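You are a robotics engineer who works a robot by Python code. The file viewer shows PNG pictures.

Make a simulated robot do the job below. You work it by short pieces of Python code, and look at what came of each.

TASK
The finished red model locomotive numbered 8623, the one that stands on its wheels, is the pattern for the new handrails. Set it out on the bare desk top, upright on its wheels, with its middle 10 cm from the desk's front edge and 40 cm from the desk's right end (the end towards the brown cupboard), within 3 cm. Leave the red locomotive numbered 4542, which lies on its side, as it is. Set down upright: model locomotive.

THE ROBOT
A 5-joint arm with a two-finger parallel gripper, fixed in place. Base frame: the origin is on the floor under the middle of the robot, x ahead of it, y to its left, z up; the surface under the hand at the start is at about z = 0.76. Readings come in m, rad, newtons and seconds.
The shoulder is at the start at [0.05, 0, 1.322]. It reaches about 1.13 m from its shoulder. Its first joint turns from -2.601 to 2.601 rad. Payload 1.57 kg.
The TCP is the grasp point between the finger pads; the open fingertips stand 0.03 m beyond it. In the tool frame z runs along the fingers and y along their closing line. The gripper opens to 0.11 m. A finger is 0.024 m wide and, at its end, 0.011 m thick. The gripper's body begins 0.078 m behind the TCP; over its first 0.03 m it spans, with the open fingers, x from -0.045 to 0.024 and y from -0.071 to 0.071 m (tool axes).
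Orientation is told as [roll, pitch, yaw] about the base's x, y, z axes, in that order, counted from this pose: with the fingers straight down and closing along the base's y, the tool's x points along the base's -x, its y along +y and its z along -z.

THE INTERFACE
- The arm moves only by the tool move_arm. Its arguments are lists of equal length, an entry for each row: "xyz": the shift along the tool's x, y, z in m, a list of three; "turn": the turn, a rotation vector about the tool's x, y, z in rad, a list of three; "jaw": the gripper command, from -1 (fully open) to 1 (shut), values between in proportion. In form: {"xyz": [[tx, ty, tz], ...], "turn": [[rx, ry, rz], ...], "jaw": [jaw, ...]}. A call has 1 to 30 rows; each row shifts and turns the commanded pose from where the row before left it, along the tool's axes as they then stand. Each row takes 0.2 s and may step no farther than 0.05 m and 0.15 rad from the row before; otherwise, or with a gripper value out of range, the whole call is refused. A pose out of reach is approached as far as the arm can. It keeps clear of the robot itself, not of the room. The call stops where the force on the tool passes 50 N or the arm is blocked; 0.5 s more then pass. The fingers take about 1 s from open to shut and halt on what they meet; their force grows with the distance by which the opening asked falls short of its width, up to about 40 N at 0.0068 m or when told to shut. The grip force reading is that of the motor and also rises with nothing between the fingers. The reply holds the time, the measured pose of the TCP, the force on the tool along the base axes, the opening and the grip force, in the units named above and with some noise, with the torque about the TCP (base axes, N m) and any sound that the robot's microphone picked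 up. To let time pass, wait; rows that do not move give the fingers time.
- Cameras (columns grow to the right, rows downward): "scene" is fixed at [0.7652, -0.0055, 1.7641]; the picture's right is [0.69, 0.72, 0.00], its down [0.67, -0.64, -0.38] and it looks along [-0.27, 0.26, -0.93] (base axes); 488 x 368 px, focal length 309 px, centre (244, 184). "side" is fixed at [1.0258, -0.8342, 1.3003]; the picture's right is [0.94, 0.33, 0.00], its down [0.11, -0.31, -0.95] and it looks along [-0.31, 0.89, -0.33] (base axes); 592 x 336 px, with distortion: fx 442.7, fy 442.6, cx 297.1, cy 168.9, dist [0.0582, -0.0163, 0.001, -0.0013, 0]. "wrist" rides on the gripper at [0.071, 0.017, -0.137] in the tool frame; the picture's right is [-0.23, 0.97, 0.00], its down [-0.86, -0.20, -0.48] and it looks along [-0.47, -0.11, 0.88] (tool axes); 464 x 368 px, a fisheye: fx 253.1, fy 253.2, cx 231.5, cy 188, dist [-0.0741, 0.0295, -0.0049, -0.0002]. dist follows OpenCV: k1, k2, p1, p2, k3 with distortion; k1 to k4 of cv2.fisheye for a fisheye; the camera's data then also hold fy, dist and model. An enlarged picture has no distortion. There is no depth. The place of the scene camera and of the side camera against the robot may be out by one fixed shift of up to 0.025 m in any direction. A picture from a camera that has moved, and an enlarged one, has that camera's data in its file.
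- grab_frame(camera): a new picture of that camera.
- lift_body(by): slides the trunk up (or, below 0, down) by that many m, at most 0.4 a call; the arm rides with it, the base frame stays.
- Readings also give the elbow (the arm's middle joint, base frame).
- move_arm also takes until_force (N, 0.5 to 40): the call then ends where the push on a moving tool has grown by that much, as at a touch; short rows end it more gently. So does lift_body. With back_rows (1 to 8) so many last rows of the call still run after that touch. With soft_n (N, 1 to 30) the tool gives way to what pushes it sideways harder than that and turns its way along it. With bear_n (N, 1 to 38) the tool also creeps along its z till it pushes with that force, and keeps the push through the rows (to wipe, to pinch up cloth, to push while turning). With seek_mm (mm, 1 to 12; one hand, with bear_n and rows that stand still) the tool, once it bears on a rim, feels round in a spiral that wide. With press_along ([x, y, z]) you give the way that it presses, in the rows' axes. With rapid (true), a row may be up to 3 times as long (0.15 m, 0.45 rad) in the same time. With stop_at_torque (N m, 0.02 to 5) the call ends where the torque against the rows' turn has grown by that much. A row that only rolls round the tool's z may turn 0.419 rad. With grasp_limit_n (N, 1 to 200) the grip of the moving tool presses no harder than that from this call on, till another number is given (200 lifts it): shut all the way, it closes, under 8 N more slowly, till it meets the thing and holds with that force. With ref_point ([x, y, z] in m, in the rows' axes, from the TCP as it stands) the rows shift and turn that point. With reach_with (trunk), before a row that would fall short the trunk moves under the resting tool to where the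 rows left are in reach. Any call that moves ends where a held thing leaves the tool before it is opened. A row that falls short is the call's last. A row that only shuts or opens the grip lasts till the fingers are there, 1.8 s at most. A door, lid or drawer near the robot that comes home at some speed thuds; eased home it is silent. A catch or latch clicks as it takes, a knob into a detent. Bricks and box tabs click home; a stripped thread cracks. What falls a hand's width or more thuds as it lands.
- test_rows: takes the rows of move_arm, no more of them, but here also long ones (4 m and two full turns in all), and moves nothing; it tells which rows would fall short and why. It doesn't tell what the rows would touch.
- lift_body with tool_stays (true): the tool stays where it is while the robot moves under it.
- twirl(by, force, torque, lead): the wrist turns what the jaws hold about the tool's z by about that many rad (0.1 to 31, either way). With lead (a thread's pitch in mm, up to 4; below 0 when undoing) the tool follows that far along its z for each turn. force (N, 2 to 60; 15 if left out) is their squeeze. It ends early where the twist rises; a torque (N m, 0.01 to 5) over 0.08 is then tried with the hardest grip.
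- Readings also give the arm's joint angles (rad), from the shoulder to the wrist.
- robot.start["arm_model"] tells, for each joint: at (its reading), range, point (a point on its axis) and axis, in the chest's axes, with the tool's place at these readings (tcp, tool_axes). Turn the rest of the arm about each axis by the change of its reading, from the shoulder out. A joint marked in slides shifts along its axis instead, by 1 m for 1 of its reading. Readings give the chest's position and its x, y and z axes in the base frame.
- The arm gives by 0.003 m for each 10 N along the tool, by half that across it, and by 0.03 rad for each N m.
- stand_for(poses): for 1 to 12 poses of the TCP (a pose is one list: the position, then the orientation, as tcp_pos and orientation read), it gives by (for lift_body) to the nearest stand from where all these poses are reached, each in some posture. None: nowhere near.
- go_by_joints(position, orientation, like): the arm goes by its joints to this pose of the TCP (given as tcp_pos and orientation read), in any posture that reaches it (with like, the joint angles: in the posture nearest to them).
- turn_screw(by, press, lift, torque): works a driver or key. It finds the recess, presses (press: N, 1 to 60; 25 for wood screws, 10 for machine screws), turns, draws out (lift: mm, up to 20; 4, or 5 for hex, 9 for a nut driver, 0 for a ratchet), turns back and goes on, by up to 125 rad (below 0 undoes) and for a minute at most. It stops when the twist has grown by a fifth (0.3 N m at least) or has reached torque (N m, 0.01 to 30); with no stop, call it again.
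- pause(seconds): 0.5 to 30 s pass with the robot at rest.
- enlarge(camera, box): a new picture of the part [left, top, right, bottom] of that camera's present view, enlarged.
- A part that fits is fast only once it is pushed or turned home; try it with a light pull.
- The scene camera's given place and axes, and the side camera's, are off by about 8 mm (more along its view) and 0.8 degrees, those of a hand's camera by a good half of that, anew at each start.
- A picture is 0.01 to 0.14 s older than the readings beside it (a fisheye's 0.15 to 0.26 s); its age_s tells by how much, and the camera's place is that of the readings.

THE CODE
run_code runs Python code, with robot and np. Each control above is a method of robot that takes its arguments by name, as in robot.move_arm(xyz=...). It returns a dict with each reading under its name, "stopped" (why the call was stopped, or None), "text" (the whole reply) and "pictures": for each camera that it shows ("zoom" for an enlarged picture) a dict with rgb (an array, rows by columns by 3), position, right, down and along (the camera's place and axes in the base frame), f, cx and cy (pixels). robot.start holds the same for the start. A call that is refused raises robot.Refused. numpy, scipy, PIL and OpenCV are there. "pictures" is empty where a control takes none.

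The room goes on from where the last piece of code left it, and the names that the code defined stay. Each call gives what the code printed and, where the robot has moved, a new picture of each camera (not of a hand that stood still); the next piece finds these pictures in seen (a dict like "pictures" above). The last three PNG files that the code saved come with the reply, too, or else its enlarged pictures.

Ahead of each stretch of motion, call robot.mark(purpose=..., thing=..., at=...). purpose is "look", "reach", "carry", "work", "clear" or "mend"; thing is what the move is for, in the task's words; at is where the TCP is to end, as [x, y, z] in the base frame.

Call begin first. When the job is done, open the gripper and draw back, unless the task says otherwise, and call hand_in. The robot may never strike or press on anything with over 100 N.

Request:
begin()

```text
The code runs in /workdir/runs/start0.
t: 0.0
tcp_pos: [0.2245, 0.5453, 1.0851]
orientation: [0.0, -0.001, 0.0]
force: [-0.3, 0.2, -0.1]
moment: [-0.01, 0.02, 0.0]
width: 0.1098
grasp_force: 0.1
joint angles: [-1.262, 0.0, 0.0, 0.052, 0.0, -1.571, 1.26]
elbow: [0.192, 0.45, 1.3246]
trunk travel left (down, up): [-0.817, 0.153]
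chest position: [0.0, -0.001, 1.3217]
chest axes: [[1.0, 0.0, 0.0002], [0.0, 1.0, -0.0001], [-0.0002, 0.0001, 1.0]]
at 0 s; pictures: scene, wrist, side
```

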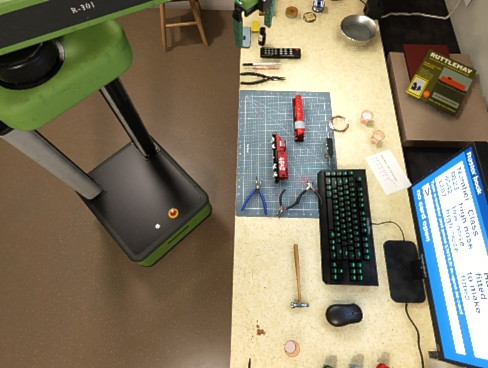

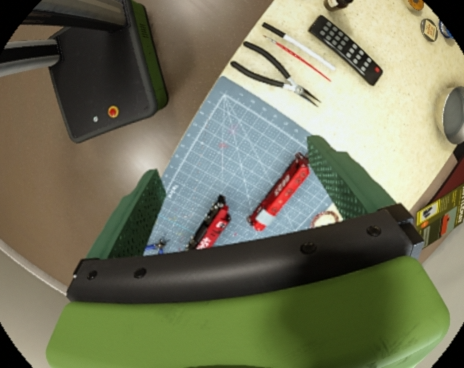

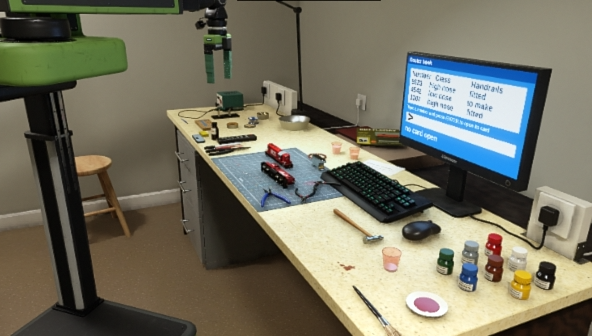

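```python
import json
s=robot.start
for k,v in s.items():
    if k not in('pictures',): print(k, v)
for c,p in s['pictures'].items():
    print(c,{k:v for k,v in p.items() if k!='rgb'})
from PIL import Image
for c in ['scene','side']:
    im=Image.fromarray(s['pictures'][c]['rgb']); im.resize((im.width*3,im.height*3),Image.LANCZOS).save(c+'.png')
r=robot.enlarge(camera='scene',box=[240,80,360,200])
Image.fromarray(r['pictures']['zoom']['rgb']).save('z.png')
print({k:v for k,v in r['pictures']['zoom'].items() if k!='rgb'})
```

```text
stopped None
text t: 0.0
tcp_pos: [0.2245, 0.5453, 1.0851]
orientation: [0.0, -0.001, 0.0]
force: [-0.3, 0.2, -0.1]
moment: [-0.01, 0.02, 0.0]
width: 0.1098
grasp_force: 0.1
joint angles: [-1.262, 0.0, 0.0, 0.052, 0.0, -1.571, 1.26]
elbow: [0.192, 0.45, 1.3246]
trunk travel left (down, up): [-0.817, 0.153]
chest position: [0.0, -0.001, 1.3217]
chest axes: [[1.0, 0.0, 0.0002], [0.0, 1.0, -0.0001], [-0.0002, 0.0001, 1.0]]
t 0.0
tcp_pos [0.2245, 0.5453, 1.0851]
orientation [0.0, -0.001, 0.0]
force [-0.3, 0.2, -0.1]
moment [-0.01, 0.02, 0.0]
width 0.1098
grasp_force 0.1
joint angles [-1.262, 0.0, 0.0, 0.052, 0.0, -1.571, 1.26]
elbow [0.192, 0.45, 1.3246]
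trunk travel left (down, up) [-0.817, 0.153]
chest position [0.0, -0.001, 1.3217]
chest axes [[1.0, 0.0, 0.0002], [0.0, 1.0, -0.0001], [-0.0002, 0.0001, 1.0]]
arm_model {'at': [-1.261, 0.0, 0.0, 0.05253, 0.0, -1.5708, 1.261], 'range': [[-2.56563, 2.56563], [0.0, 0.0], [0.0, 0.0], [0.0, 0.38397], [-2.86234, 2.86234], [-2.00713, 2.00713], [-3.00197, 3.00197]], 'point': [[0.0502, -0.0001, -0.1099], [0.0503, -0.0001, 0.0001], [0.1722, 0.3809, 0.0001], [0.1943, 0.4499, 0.0001], [0.1943, 0.4499, 0.0001], [0.2248, 0.5452, 0.0001], [0.2248, 0.5452, -0.0649]], 'axis': [[-0.0002, 0.0001, -1.0], [0.0, 0.0, 0.0], [0.0, 0.0, 0.0], [0.3048, 0.9524, 0.0], [0.3048, 0.9524, 0.0], [0.9524, -0.3048, -0.0002], [-0.0002, 0.0001, -1.0]], 'slides': [False, False, False, True, False, False, False], 'tcp': [0.2247, 0.5452, -0.2379], 'tool_axes': [[-1.0, -0.0001, 0.0002], [-0.0001, 1.0, 0.0001], [-0.0002, 0.0001, -1.0]]}
scene {'position': array([ 0.7652, -0.0055,  1.7641]), 'right': array([0.6941, 0.7199, 0.    ]), 'down': array([ 0.6661, -0.6422, -0.3794]), 'along': array([-0.2731,  0.2633, -0.9252]), 'f': 309.0, 'cx': 244.0, 'cy': 184.0, 'age_s': 0.033}
wrist {'position': array([0.154 , 0.5625, 1.2223]), 'right': array([0.2284, 0.9736, 0.0013]), 'down': array([ 0.8549, -0.2012,  0.4784]), 'along': array([ 0.4659, -0.1081, -0.8782]), 'f': 253.1, 'cx': 231.5, 'cy': 188.0, 'fy': 253.2, 'dist': array([-0.0741,  0.0295, -0.0049, -0.0002]), 'model': 'fisheye', 'age_s': 0.19}
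side {'position': array([ 1.0258, -0.8342,  1.3003]), 'right': array([0.9433, 0.332 , 0.    ]), 'down': array([ 0.1085, -0.3081, -0.9451]), 'along': array([-0.3138,  0.8915, -0.3267]), 'f': 442.7, 'cx': 297.1, 'cy': 168.9, 'fy': 442.6, 'dist': array([ 0.0582, -0.0163,  0.001 , -0.0013,  0.    ]), 'model': 'radial', 'age_s': 0.048}
{'position': array([ 0.7652, -0.0055,  1.7641]), 'right': array([0.6941, 0.7199, 0.    ]), 'down': array([ 0.6661, -0.6422, -0.3794]), 'along': array([-0.2731,  0.2633, -0.9252]), 'f': 947.5, 'cx': 72.3, 'cy': 318.9, 'age_s': 0.033}
at 0 s; pictures: scene.png, side.png, z.png
```

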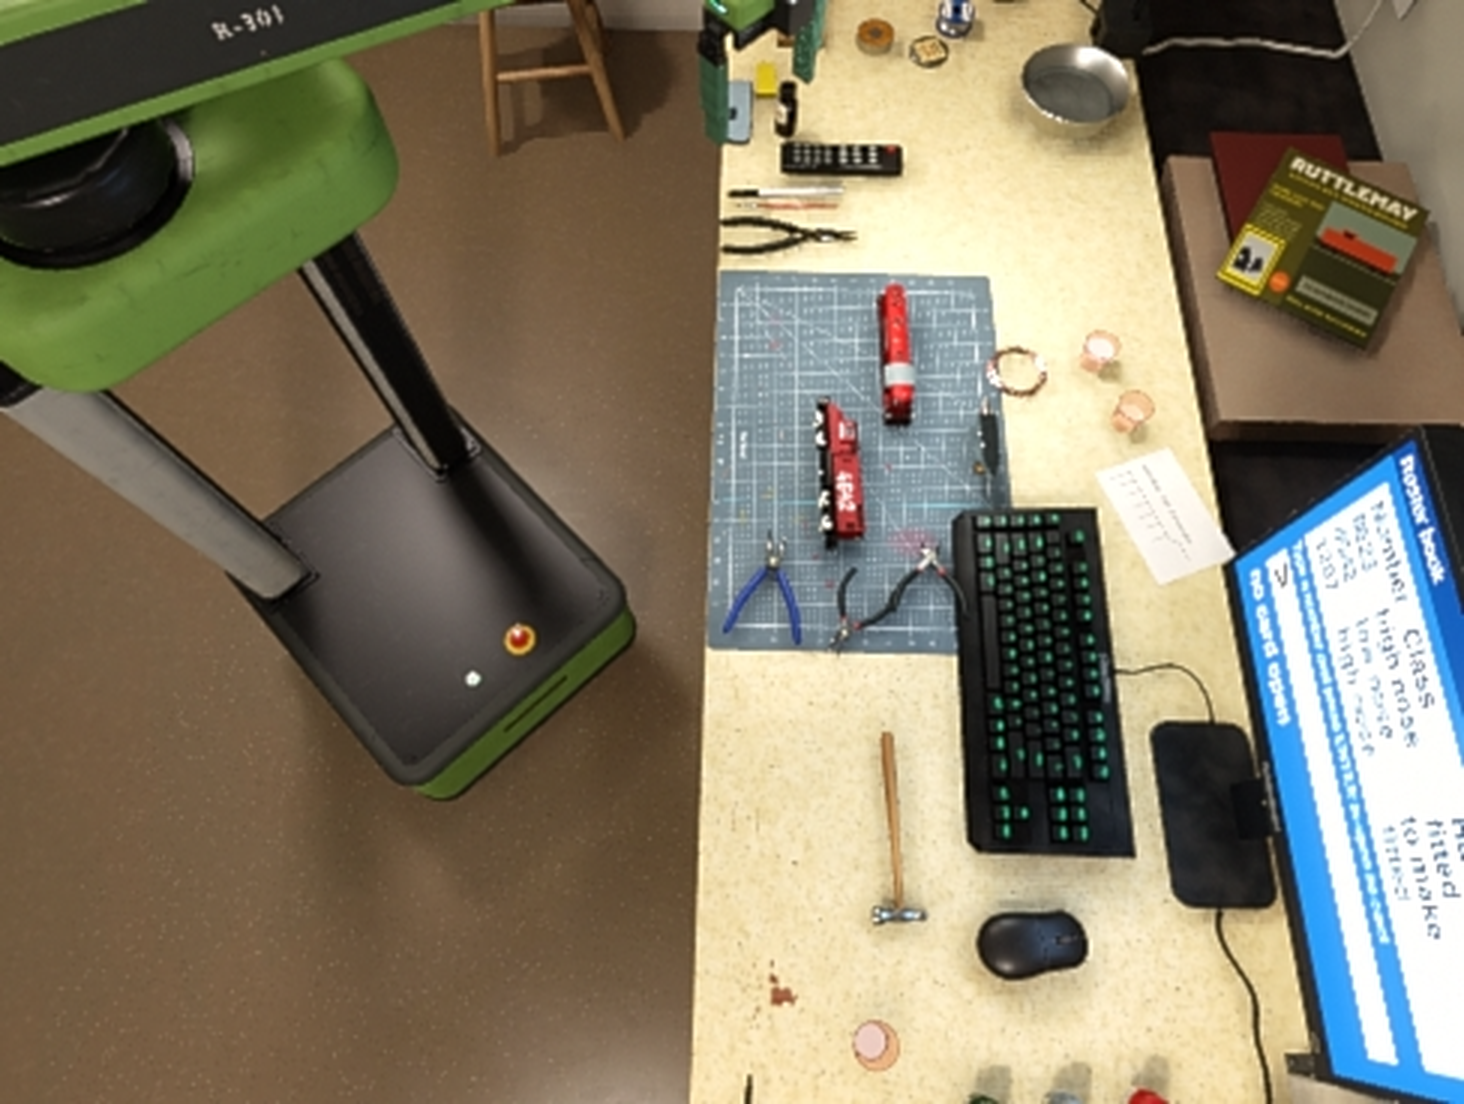

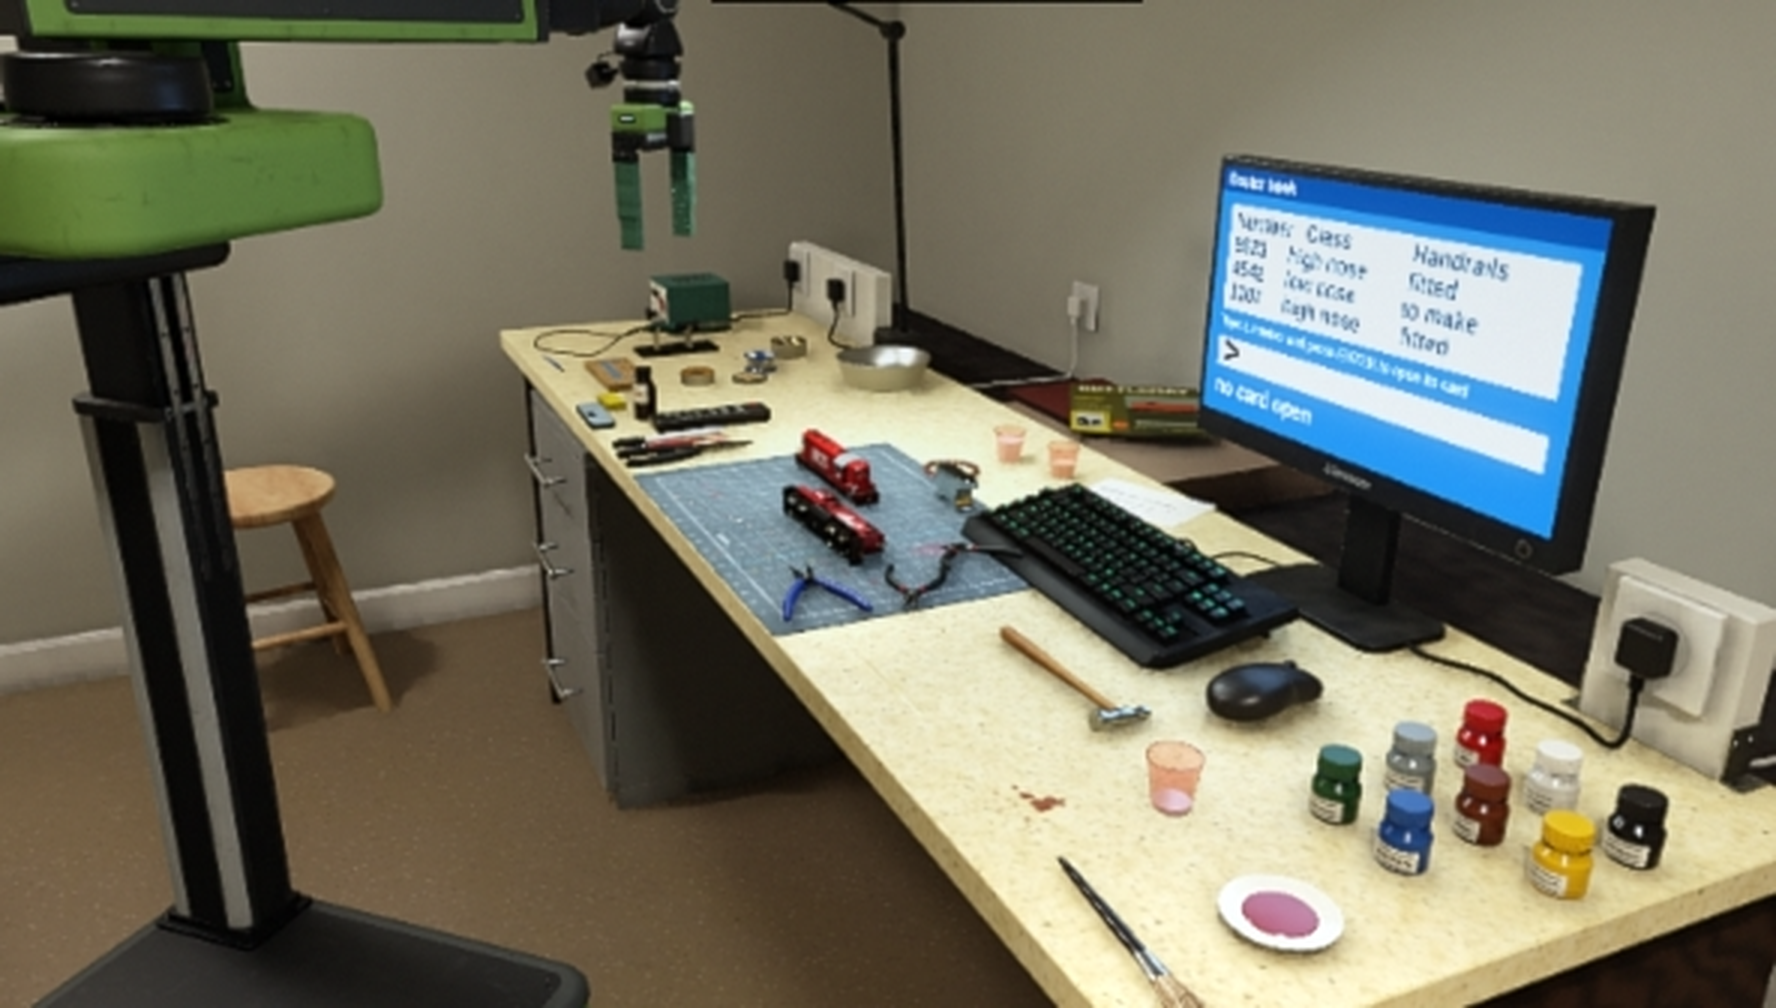

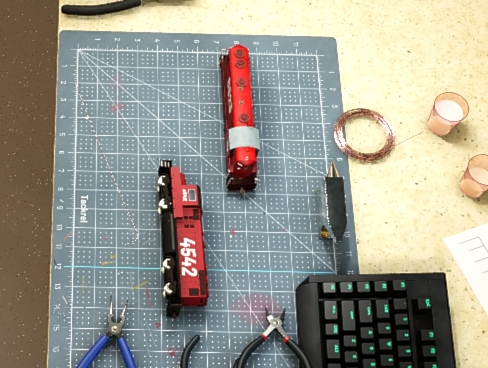

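```python
import cv2
Z={}
def zoom(cam,box,name,sc=2):
    r=robot.enlarge(camera=cam,box=box); p=r['pictures']['zoom']; Z[name]=p
    im=Image.fromarray(p['rgb']); im.resize((im.width*sc,im.height*sc),Image.LANCZOS).save(name+'.png')
    print(name,p['rgb'].shape,{k:v for k,v in p.items() if k in('f','cx','cy','fy','dist','model')})
    return p
zoom('side',[250,130,310,175],'s1')
zoom('scene',[268,88,330,148],'c1')
zoom('side',[330,200,592,336],'s2')
```

```text
s1 (335, 592, 3) {'f': 3289.2, 'cx': 422.8, 'cy': 289.0}
c1 (368, 488, 3) {'f': 1895.0, 'cx': -93.3, 'cy': 588.8}
s2 (335, 592, 3) {'f': 1021.7, 'cx': -75.5, 'cy': -52.2}
at 0 s; pictures: s1.png, c1.png, s2.png
```

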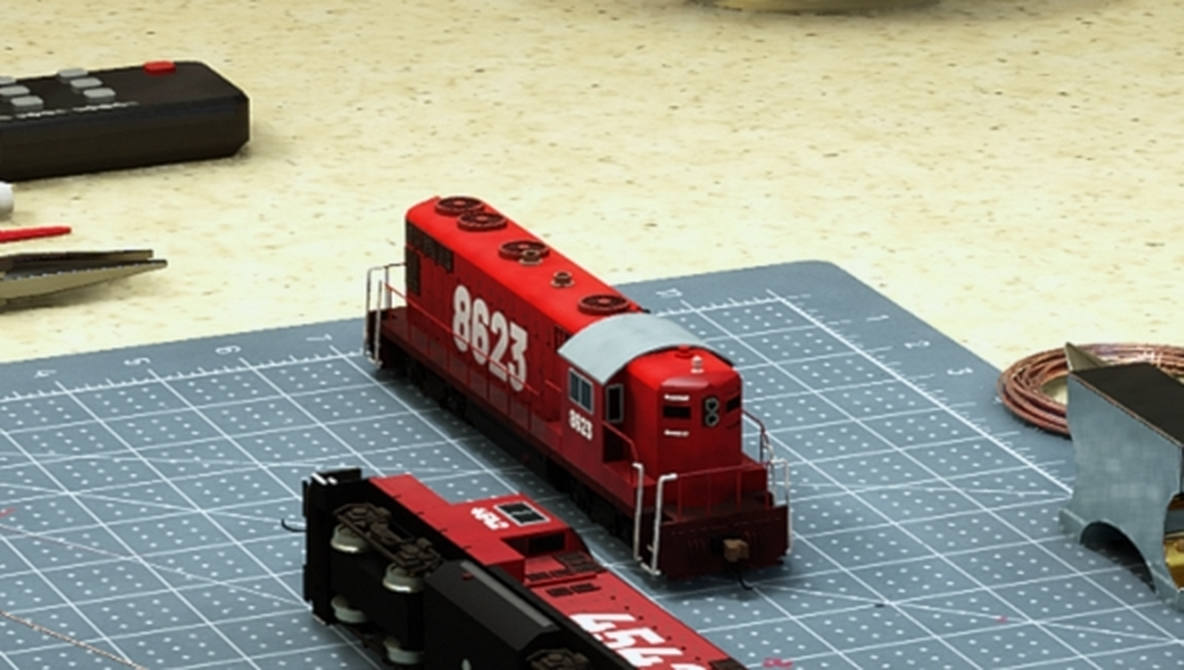

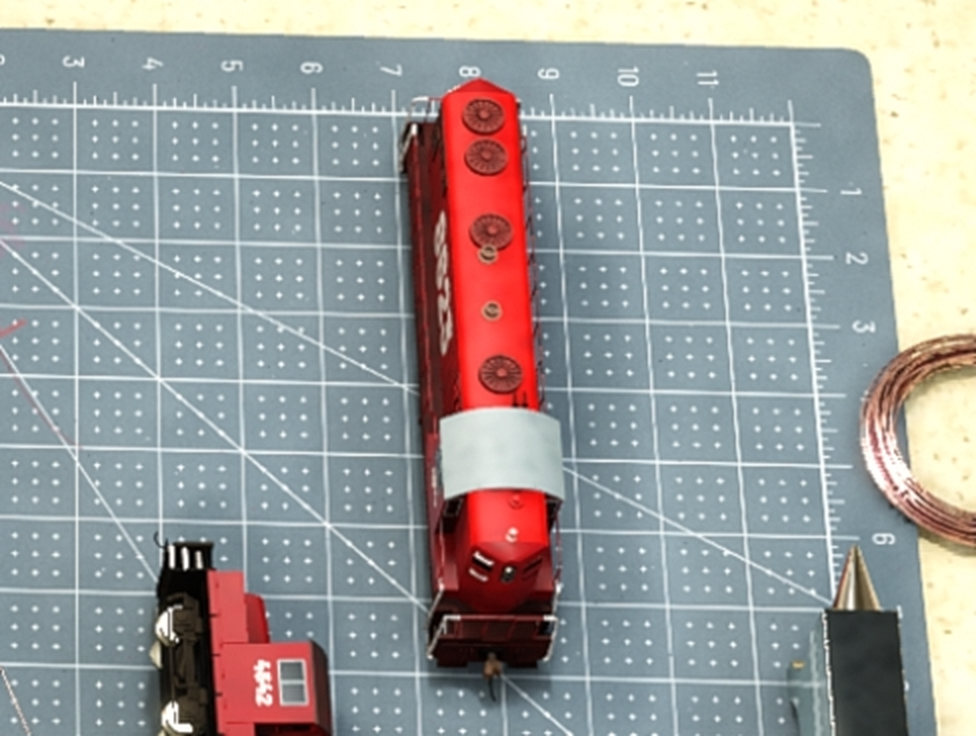

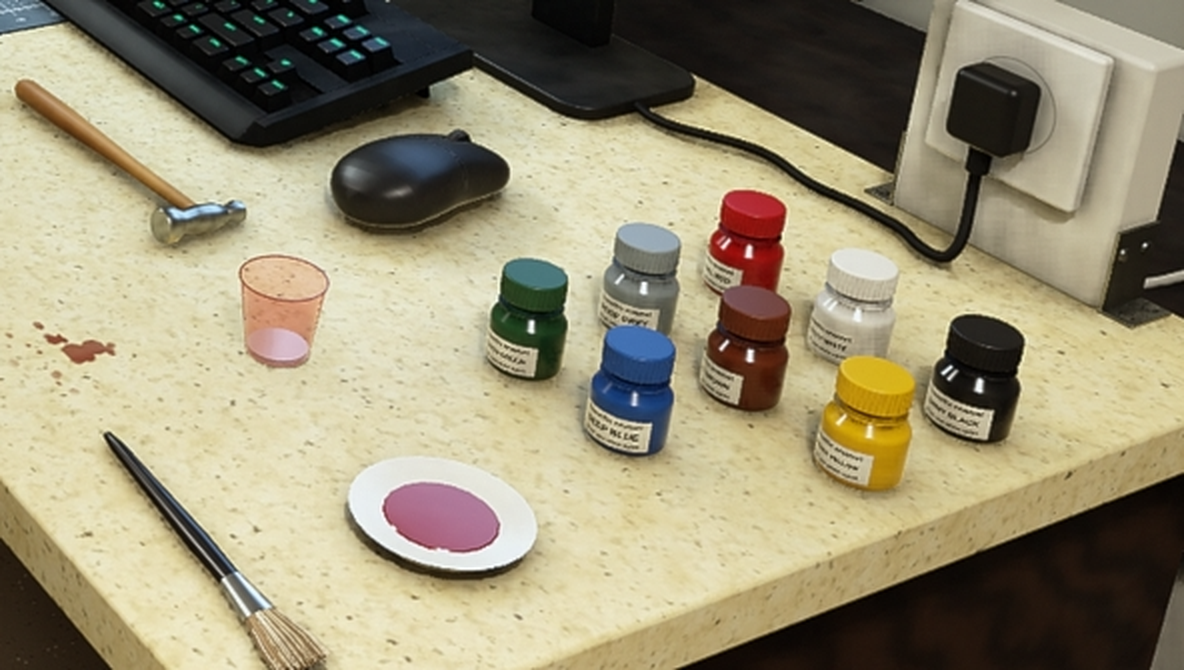

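```python
def Rm(p): return np.array([p['right'],p['down'],p['along']],float)
def proj(p,P):
    P=np.atleast_2d(P); c=(P-np.array(p['position']))@Rm(p).T
    x=c[:,0]/c[:,2]; y=c[:,1]/c[:,2]
    m=p.get('model')
    if m=='fisheye':
        r=np.hypot(c[:,0],c[:,1]); th=np.arctan2(r,c[:,2]); k=p['dist']
        td=th*(1+k[0]*th**2+k[1]*th**4+k[2]*th**6+k[3]*th**8)
        x=c[:,0]/np.maximum(r,1e-9)*td; y=c[:,1]/np.maximum(r,1e-9)*td
    elif m=='radial':
        k1,k2,p1,p2,k3=p['dist']; r2=x*x+y*y; g=1+k1*r2+k2*r2**2+k3*r2**3
        x,y=x*g+2*p1*x*y+p2*(r2+2*x*x), y*g+p1*(r2+2*y*y)+2*p2*x*y
    return np.stack([p['cx']+p['f']*x,p['cy']+p.get('fy',p['f'])*y],1)
def ray(p,u,v):
    x=(u-p['cx'])/p['f']; y=(v-p['cy'])/p.get('fy',p['f']); m=p.get('model')
    if m=='fisheye':
        td=np.hypot(x,y); k=p['dist']; th=td
        for _ in range(30): th=td/(1+k[0]*th**2+k[1]*th**4+k[2]*th**6+k[3]*th**8)
        d=np.array([x/td*np.sin(th),y/td*np.sin(th),np.cos(th)])
    elif m=='radial':
        q=cv2.undistortPoints(np.array([[[x,y]]]),np.eye(3),np.array(p['dist']))[0,0]; d=np.array([q[0],q[1],1])
    else: d=np.array([x,y,1.])
    d=d@Rm(p); return d/np.linalg.norm(d)
def onz(p,u,v,z=0.76):
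    d=ray(p,u,v); o=np.array(p['position']); return o+d*(z-o[2])/d[2]
P0=robot.start['pictures']
sc,sd,wr=P0['scene'],P0['side'],P0['wrist']
print('scene front',[onz(sc,u/3-.33,v/3-.33).round(3) for u,v in [(720,270),(706,650),(691,1100)]])
print('side front',[onz(sd,u/3-.33,v/3-.33).round(3) for u,v in [(503,332),(630,476),(775,635),(1090,1000)]])
def rect(p,c,e1,e2,rng1,rng2,res=0.001,z=0.76):
    a=np.arange(rng1[0],rng1[1],res); b=np.arange(rng2[1],rng2[0],-res)
    A,B=np.meshgrid(a,b); P=np.array([c[0],c[1],z])+A.reshape(-1,1)*e1+B.reshape(-1,1)*e2
    uv=proj(p,P).reshape(A.shape+(2,)).astype(np.float32)
    return cv2.remap(p['rgb'],uv[...,0],uv[...,1],cv2.INTER_CUBIC)
a=onz(sc,720/3,90); b=onz(sc,691/3,1100/3)
e1=(b-a)/np.linalg.norm(b-a); e2=np.cross([0,0,1],e1); print(e1,e2,np.degrees(np.arctan2(e1[1],e1[0])))
for n,p in P0.items():
    im=rect(p,a,e1,e2,(-0.3,1.3),(-0.1,0.7)).copy()
    for i in range(0,1600,100): cv2.line(im,(i,0),(i,800),(255,0,255),1); cv2.putText(im,'%.1f'%(i/1000-.3),(i+2,14),0,.5,(255,0,0))
    for j in range(0,800,100): cv2.line(im,(0,j),(1600,j),(255,0,255),1)
    Image.fromarray(im).save('r_'+n+'.png')
```

```text
scene front [array([0.162, 0.552, 0.76 ]), array([0.533, 0.177, 0.76 ]), array([ 0.843, -0.135,  0.76 ])]
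side front [array([-0.584,  1.397,  0.76 ]), array([0.134, 0.646, 0.76 ]), array([0.525, 0.244, 0.76 ]), array([ 0.918, -0.171,  0.76 ])]
[ 0.70348235 -0.71071273  0.        ] [ 0.71071273  0.70348235 -0.        ] -45.29293455334207
at 0 s; pictures: r_scene.png, r_wrist.png, r_side.png
```

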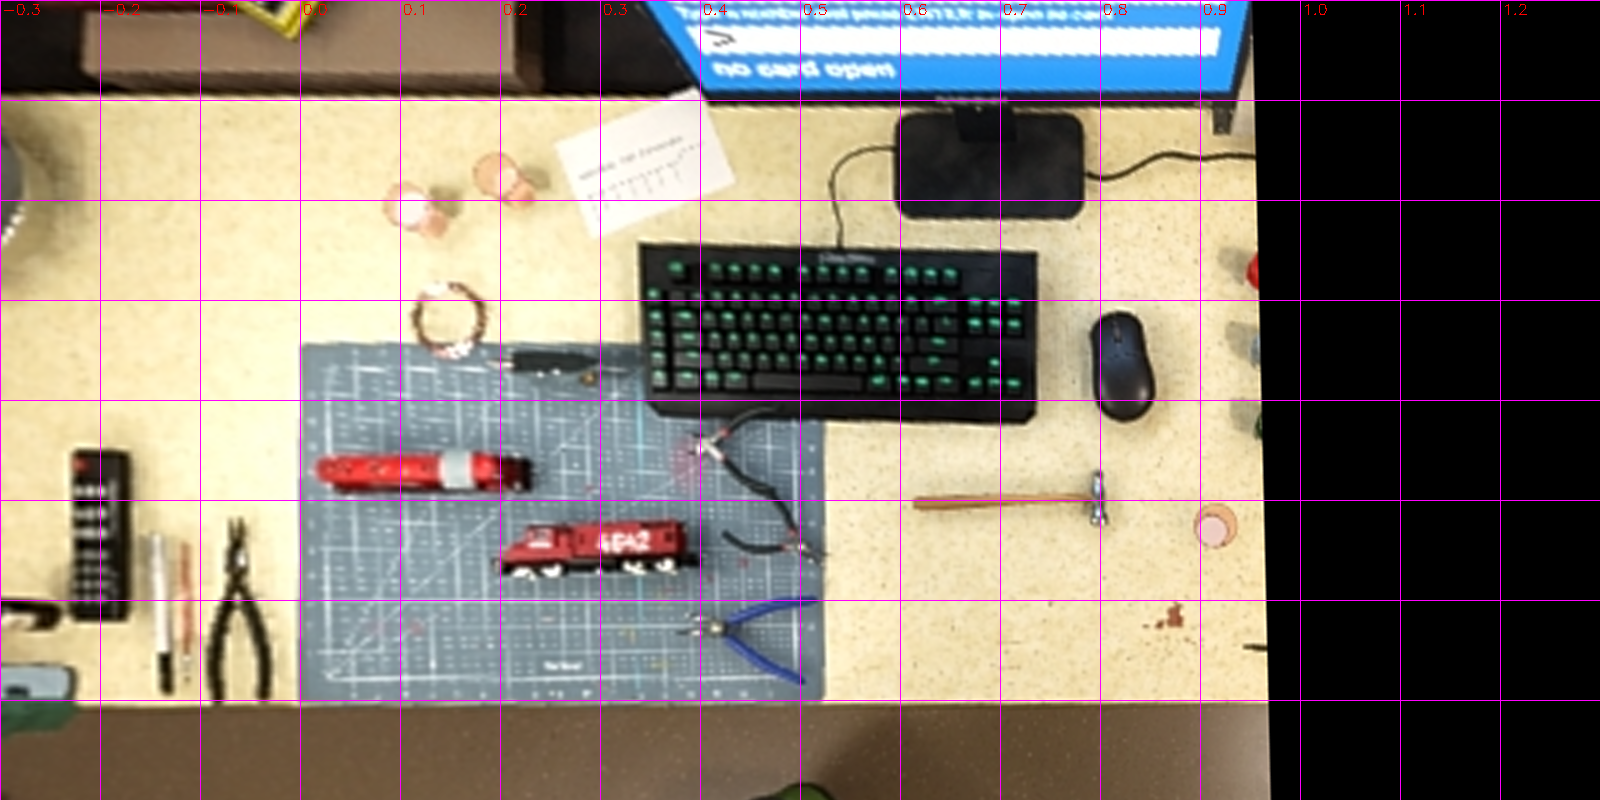

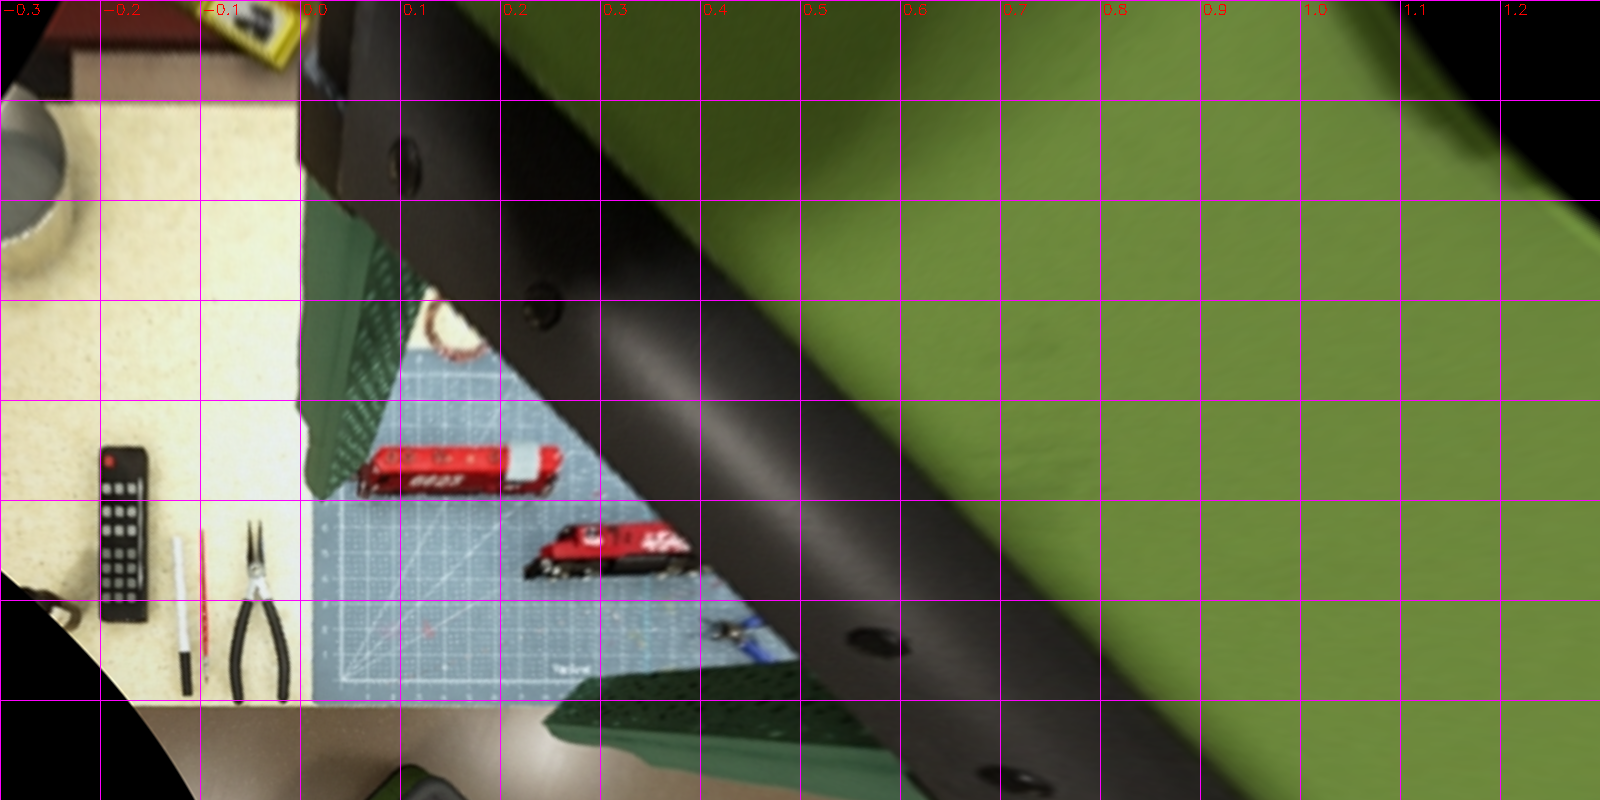

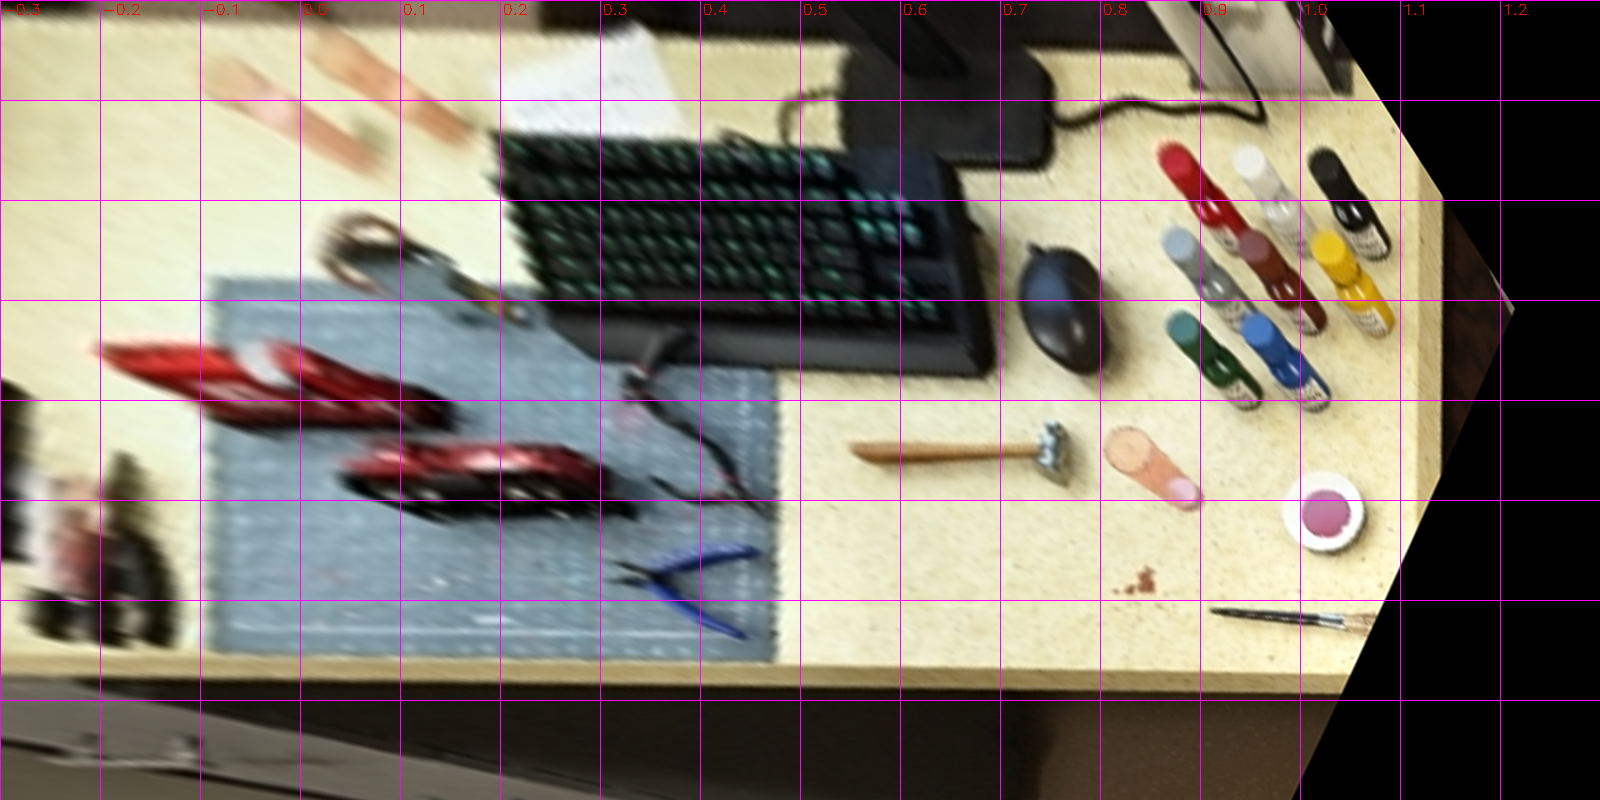

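```python
def zz(cam,box):
    return robot.enlarge(camera=cam,box=[int(b) for b in box])['pictures']['zoom']
TS=[zz('scene',[u,v,u+122,v+92]) for u in (220,325) for v in (30,110,195,276)]
TD=[zz('side',[u,v,u+120,v+68]) for u,v in [(190,130),(225,160),(255,195),(290,235),(320,268),(400,268),(472,268),(472,220),(380,215),(300,130)]]
TW=[zz('wrist',b) for b in ([160,60,320,187],[140,140,300,267],[220,0,420,158])]
for p in TW: print({k:v for k,v in p.items() if k!='rgb'})
O=a.copy()
def mosaic(T,rng1=(-0.3,1.3),rng2=(-0.1,0.7),res=0.001,z=0.76):
    out=None
    for p in T:
        im=rect(p,O,e1,e2,rng1,rng2,res,z)
        q=dict(p); q['rgb']=np.full(p['rgb'].shape[:2],255,np.uint8)
        m=cv2.erode(rect(q,O,e1,e2,rng1,rng2,res,z),np.ones((9,9)))>250
        if out is None: out=np.zeros_like(im)
        out[m]=im[m]
    return out
for n,T in [('scene',TS),('side',TD),('wrist',TW)]:
    Image.fromarray(mosaic(T)).save('m_'+n+'.png')
```

```text
{'position': array([0.154 , 0.5625, 1.2223]), 'right': array([0.2284, 0.9736, 0.0013]), 'down': array([ 0.8549, -0.2012,  0.4784]), 'along': array([ 0.4659, -0.1081, -0.8782]), 'f': 623.6, 'cx': 204.8, 'cy': 420.2, 'age_s': 0.19}
{'position': array([0.154 , 0.5625, 1.2223]), 'right': array([0.2284, 0.9736, 0.0013]), 'down': array([ 0.8549, -0.2012,  0.4784]), 'along': array([ 0.4659, -0.1081, -0.8782]), 'f': 672.0, 'cx': 268.0, 'cy': 184.5, 'age_s': 0.19}
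{'position': array([0.154 , 0.5625, 1.2223]), 'right': array([0.2284, 0.9736, 0.0013]), 'down': array([ 0.8549, -0.2012,  0.4784]), 'along': array([ 0.4659, -0.1081, -0.8782]), 'f': 308.7, 'cx': 18.2, 'cy': 472.3, 'age_s': 0.19}
at 0 s; pictures: m_scene.png, m_side.png, m_wrist.png
```

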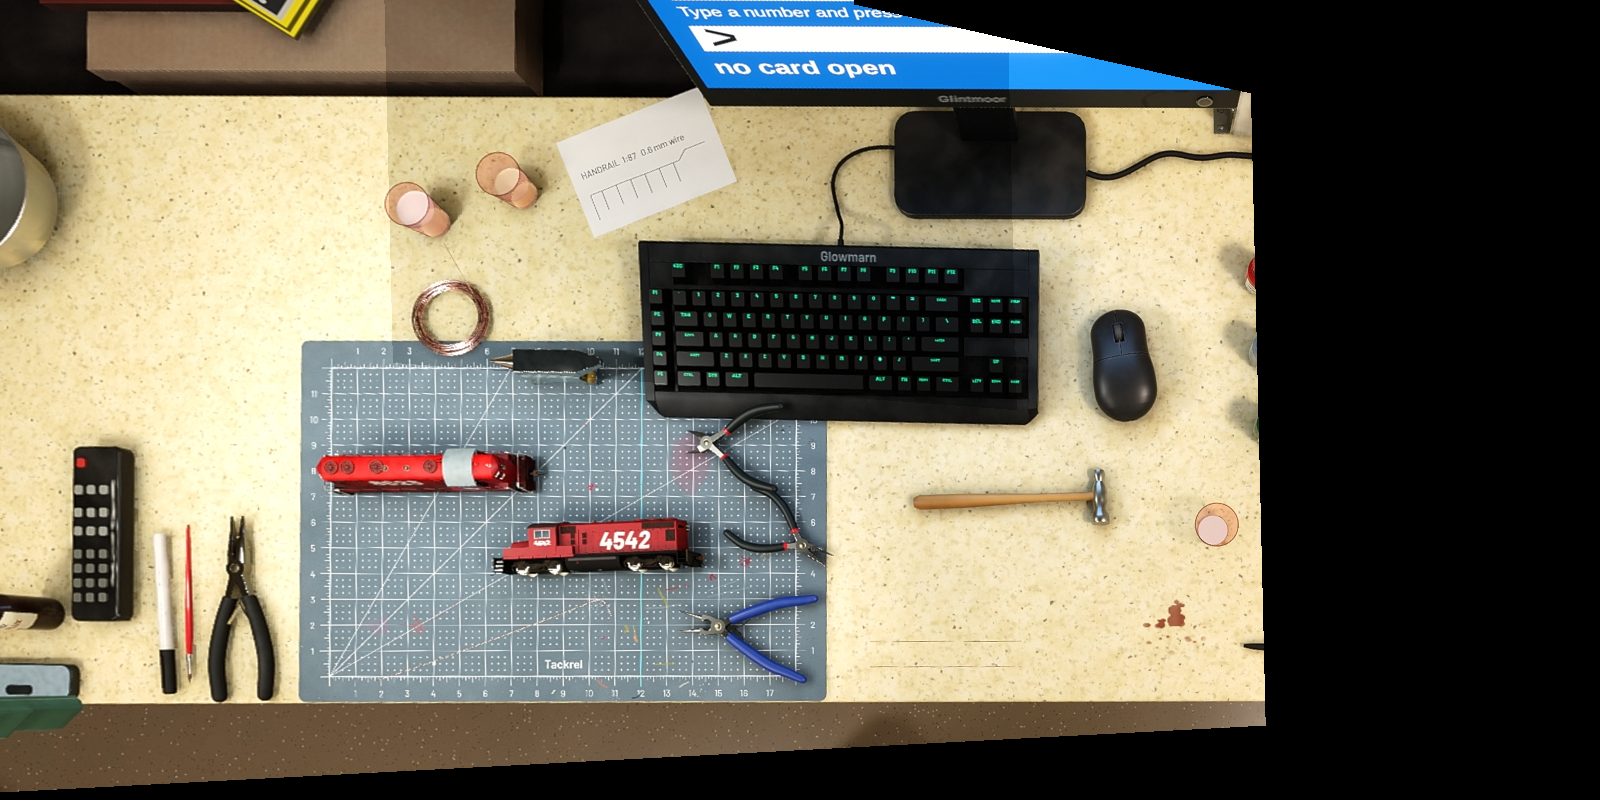

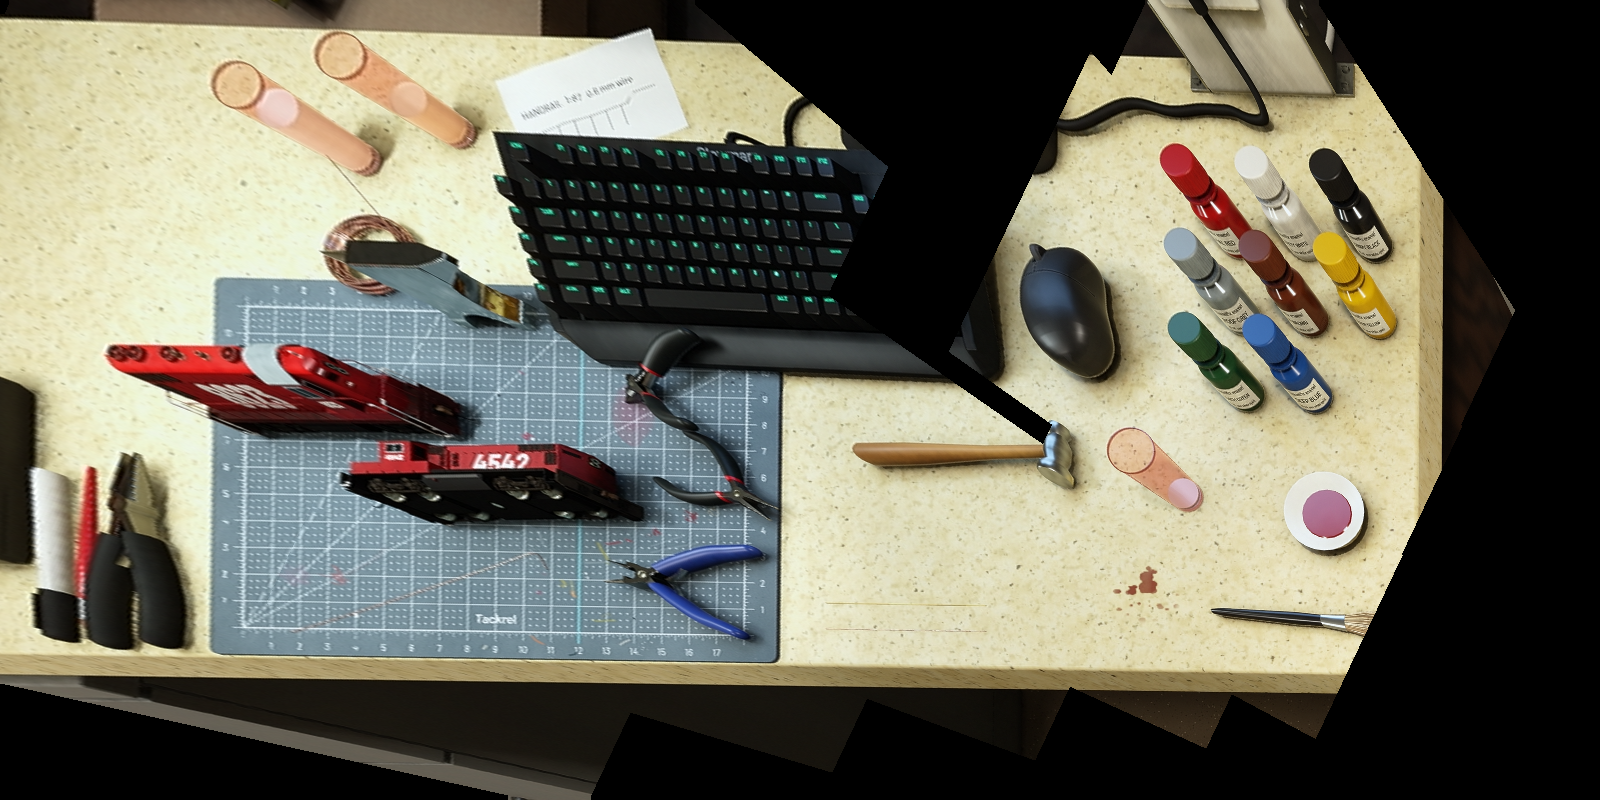

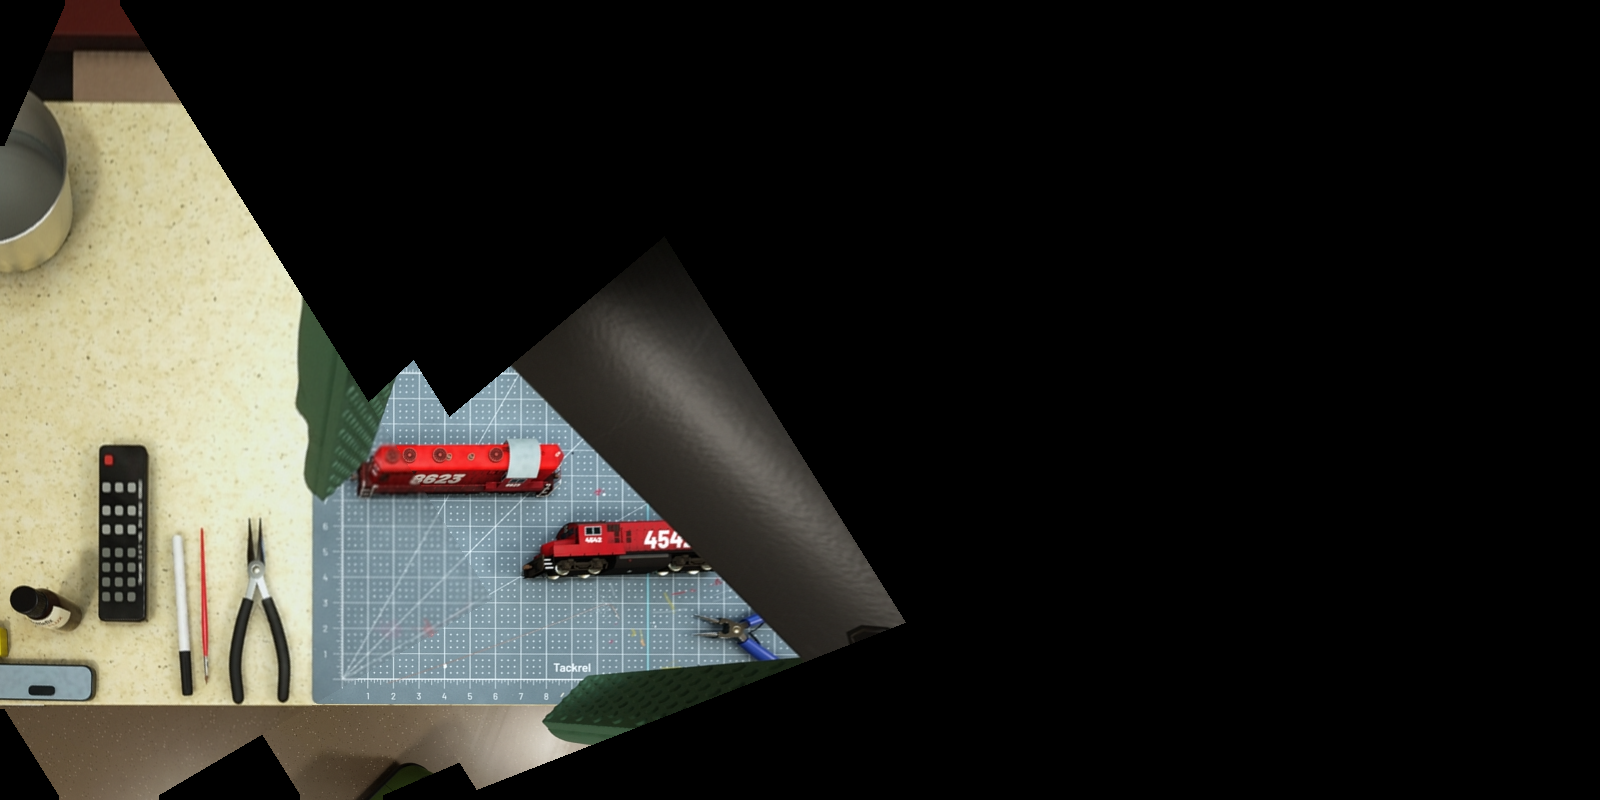

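```python
M={n:mosaic(T) for n,T in [('scene',TS),('side',TD),('wrist',TW[::-1])]}
G={n:cv2.cvtColor(m,cv2.COLOR_RGB2GRAY).astype(np.float32) for n,m in M.items()}
def match(nb,src,dst,cands,hw=22,sr=10,thr=0.6):
    H,_=cv2.findHomography(np.float32(src),np.float32(dst))
    for it in range(3):
        W=cv2.warpPerspective(G[nb],H,(1600,800),flags=cv2.WARP_INVERSE_MAP|cv2.INTER_LINEAR)
        A=[];B=[]
        for x,y in cands:
            t=G['scene'][y-hw:y+hw+1,x-hw:x+hw+1]; w=W[y-hw-sr:y+hw+sr+1,x-hw-sr:x+hw+sr+1]
            if t.min()<1 or w.min()<1: continue
            r=cv2.matchTemplate(w,t,cv2.TM_CCOEFF_NORMED); _,mx,_,l=cv2.minMaxLoc(r)
            if mx<thr or min(l)==0 or max(l)==2*sr: continue
            i,j=l; dx=.5*(r[j,i-1]-r[j,i+1])/(r[j,i-1]-2*r[j,i]+r[j,i+1]); dy=.5*(r[j-1,i]-r[j+1,i])/(r[j-1,i]-2*r[j,i]+r[j+1,i])
            A.append((x,y)); B.append((x+i+dx-sr,y+j+dy-sr))
        A=np.float32(A); B=cv2.perspectiveTransform(np.float32(B)[None],H)[0]
        H,inl=cv2.findHomography(A,B,cv2.RANSAC,1.5); inl=inl.ravel()>0
    print(nb,len(A),inl.sum(),A[inl].min(0),A[inl].max(0))
    return H,A[inl],B[inl]
sm=M['scene'].astype(int)
def isdesk(x,y,h=22):
    p=sm[y-h:y+h,x-h:x+h]; return ((p[...,0]>170)&(p[...,0]-p[...,2]>15)).mean()>0.96
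cd=[(x,y) for x in range(40,1240,20) for y in range(120,690,20) if isdesk(x,y)]
Hsd,Asd,Bsd=match('side',[(302,341),(298,701),(827,700),(1176,615),(870,641),(557,143),(1230,133)],[(216,278),(210,654),(779,662),(1147,581),(826,603),(497,81),(1205,92)],cd,sr=14,thr=.5)
Hw,Aw,Bw=match('wrist',[(329.5,676),(641,676),(591,487),(331,470),(120,96)],[(342.5,679),(647.5,679),(599,492),(343,476),(140,102)],cd,thr=.5)
print(Hsd,Hw)
W=cv2.warpPerspective(M['side'],Hsd,(1600,800),flags=cv2.WARP_INVERSE_MAP|cv2.INTER_LINEAR)
Image.fromarray(W).save('w.png')
Image.fromarray((W//2+M['scene']//2)).save('w2.png')
```

```text
side 362 335 [140. 120.] [1220.  680.]
wrist 171 160 [ 40. 120.] [260. 680.]
[[ 1.10132229e+00 -5.73969334e-03 -1.08816524e+02]
 [ 3.35690790e-02  1.05089195e+00 -8.62604469e+01]
 [ 2.29878634e-05  4.46835057e-06  1.00000000e+00]] [[9.85750319e-01 7.59214861e-03 1.22606060e+01]
 [6.96718510e-03 9.95374906e-01 6.41964161e+00]
 [4.48139422e-06 4.62059636e-06 1.00000000e+00]]
at 0 s; pictures: w.png, w2.png
```

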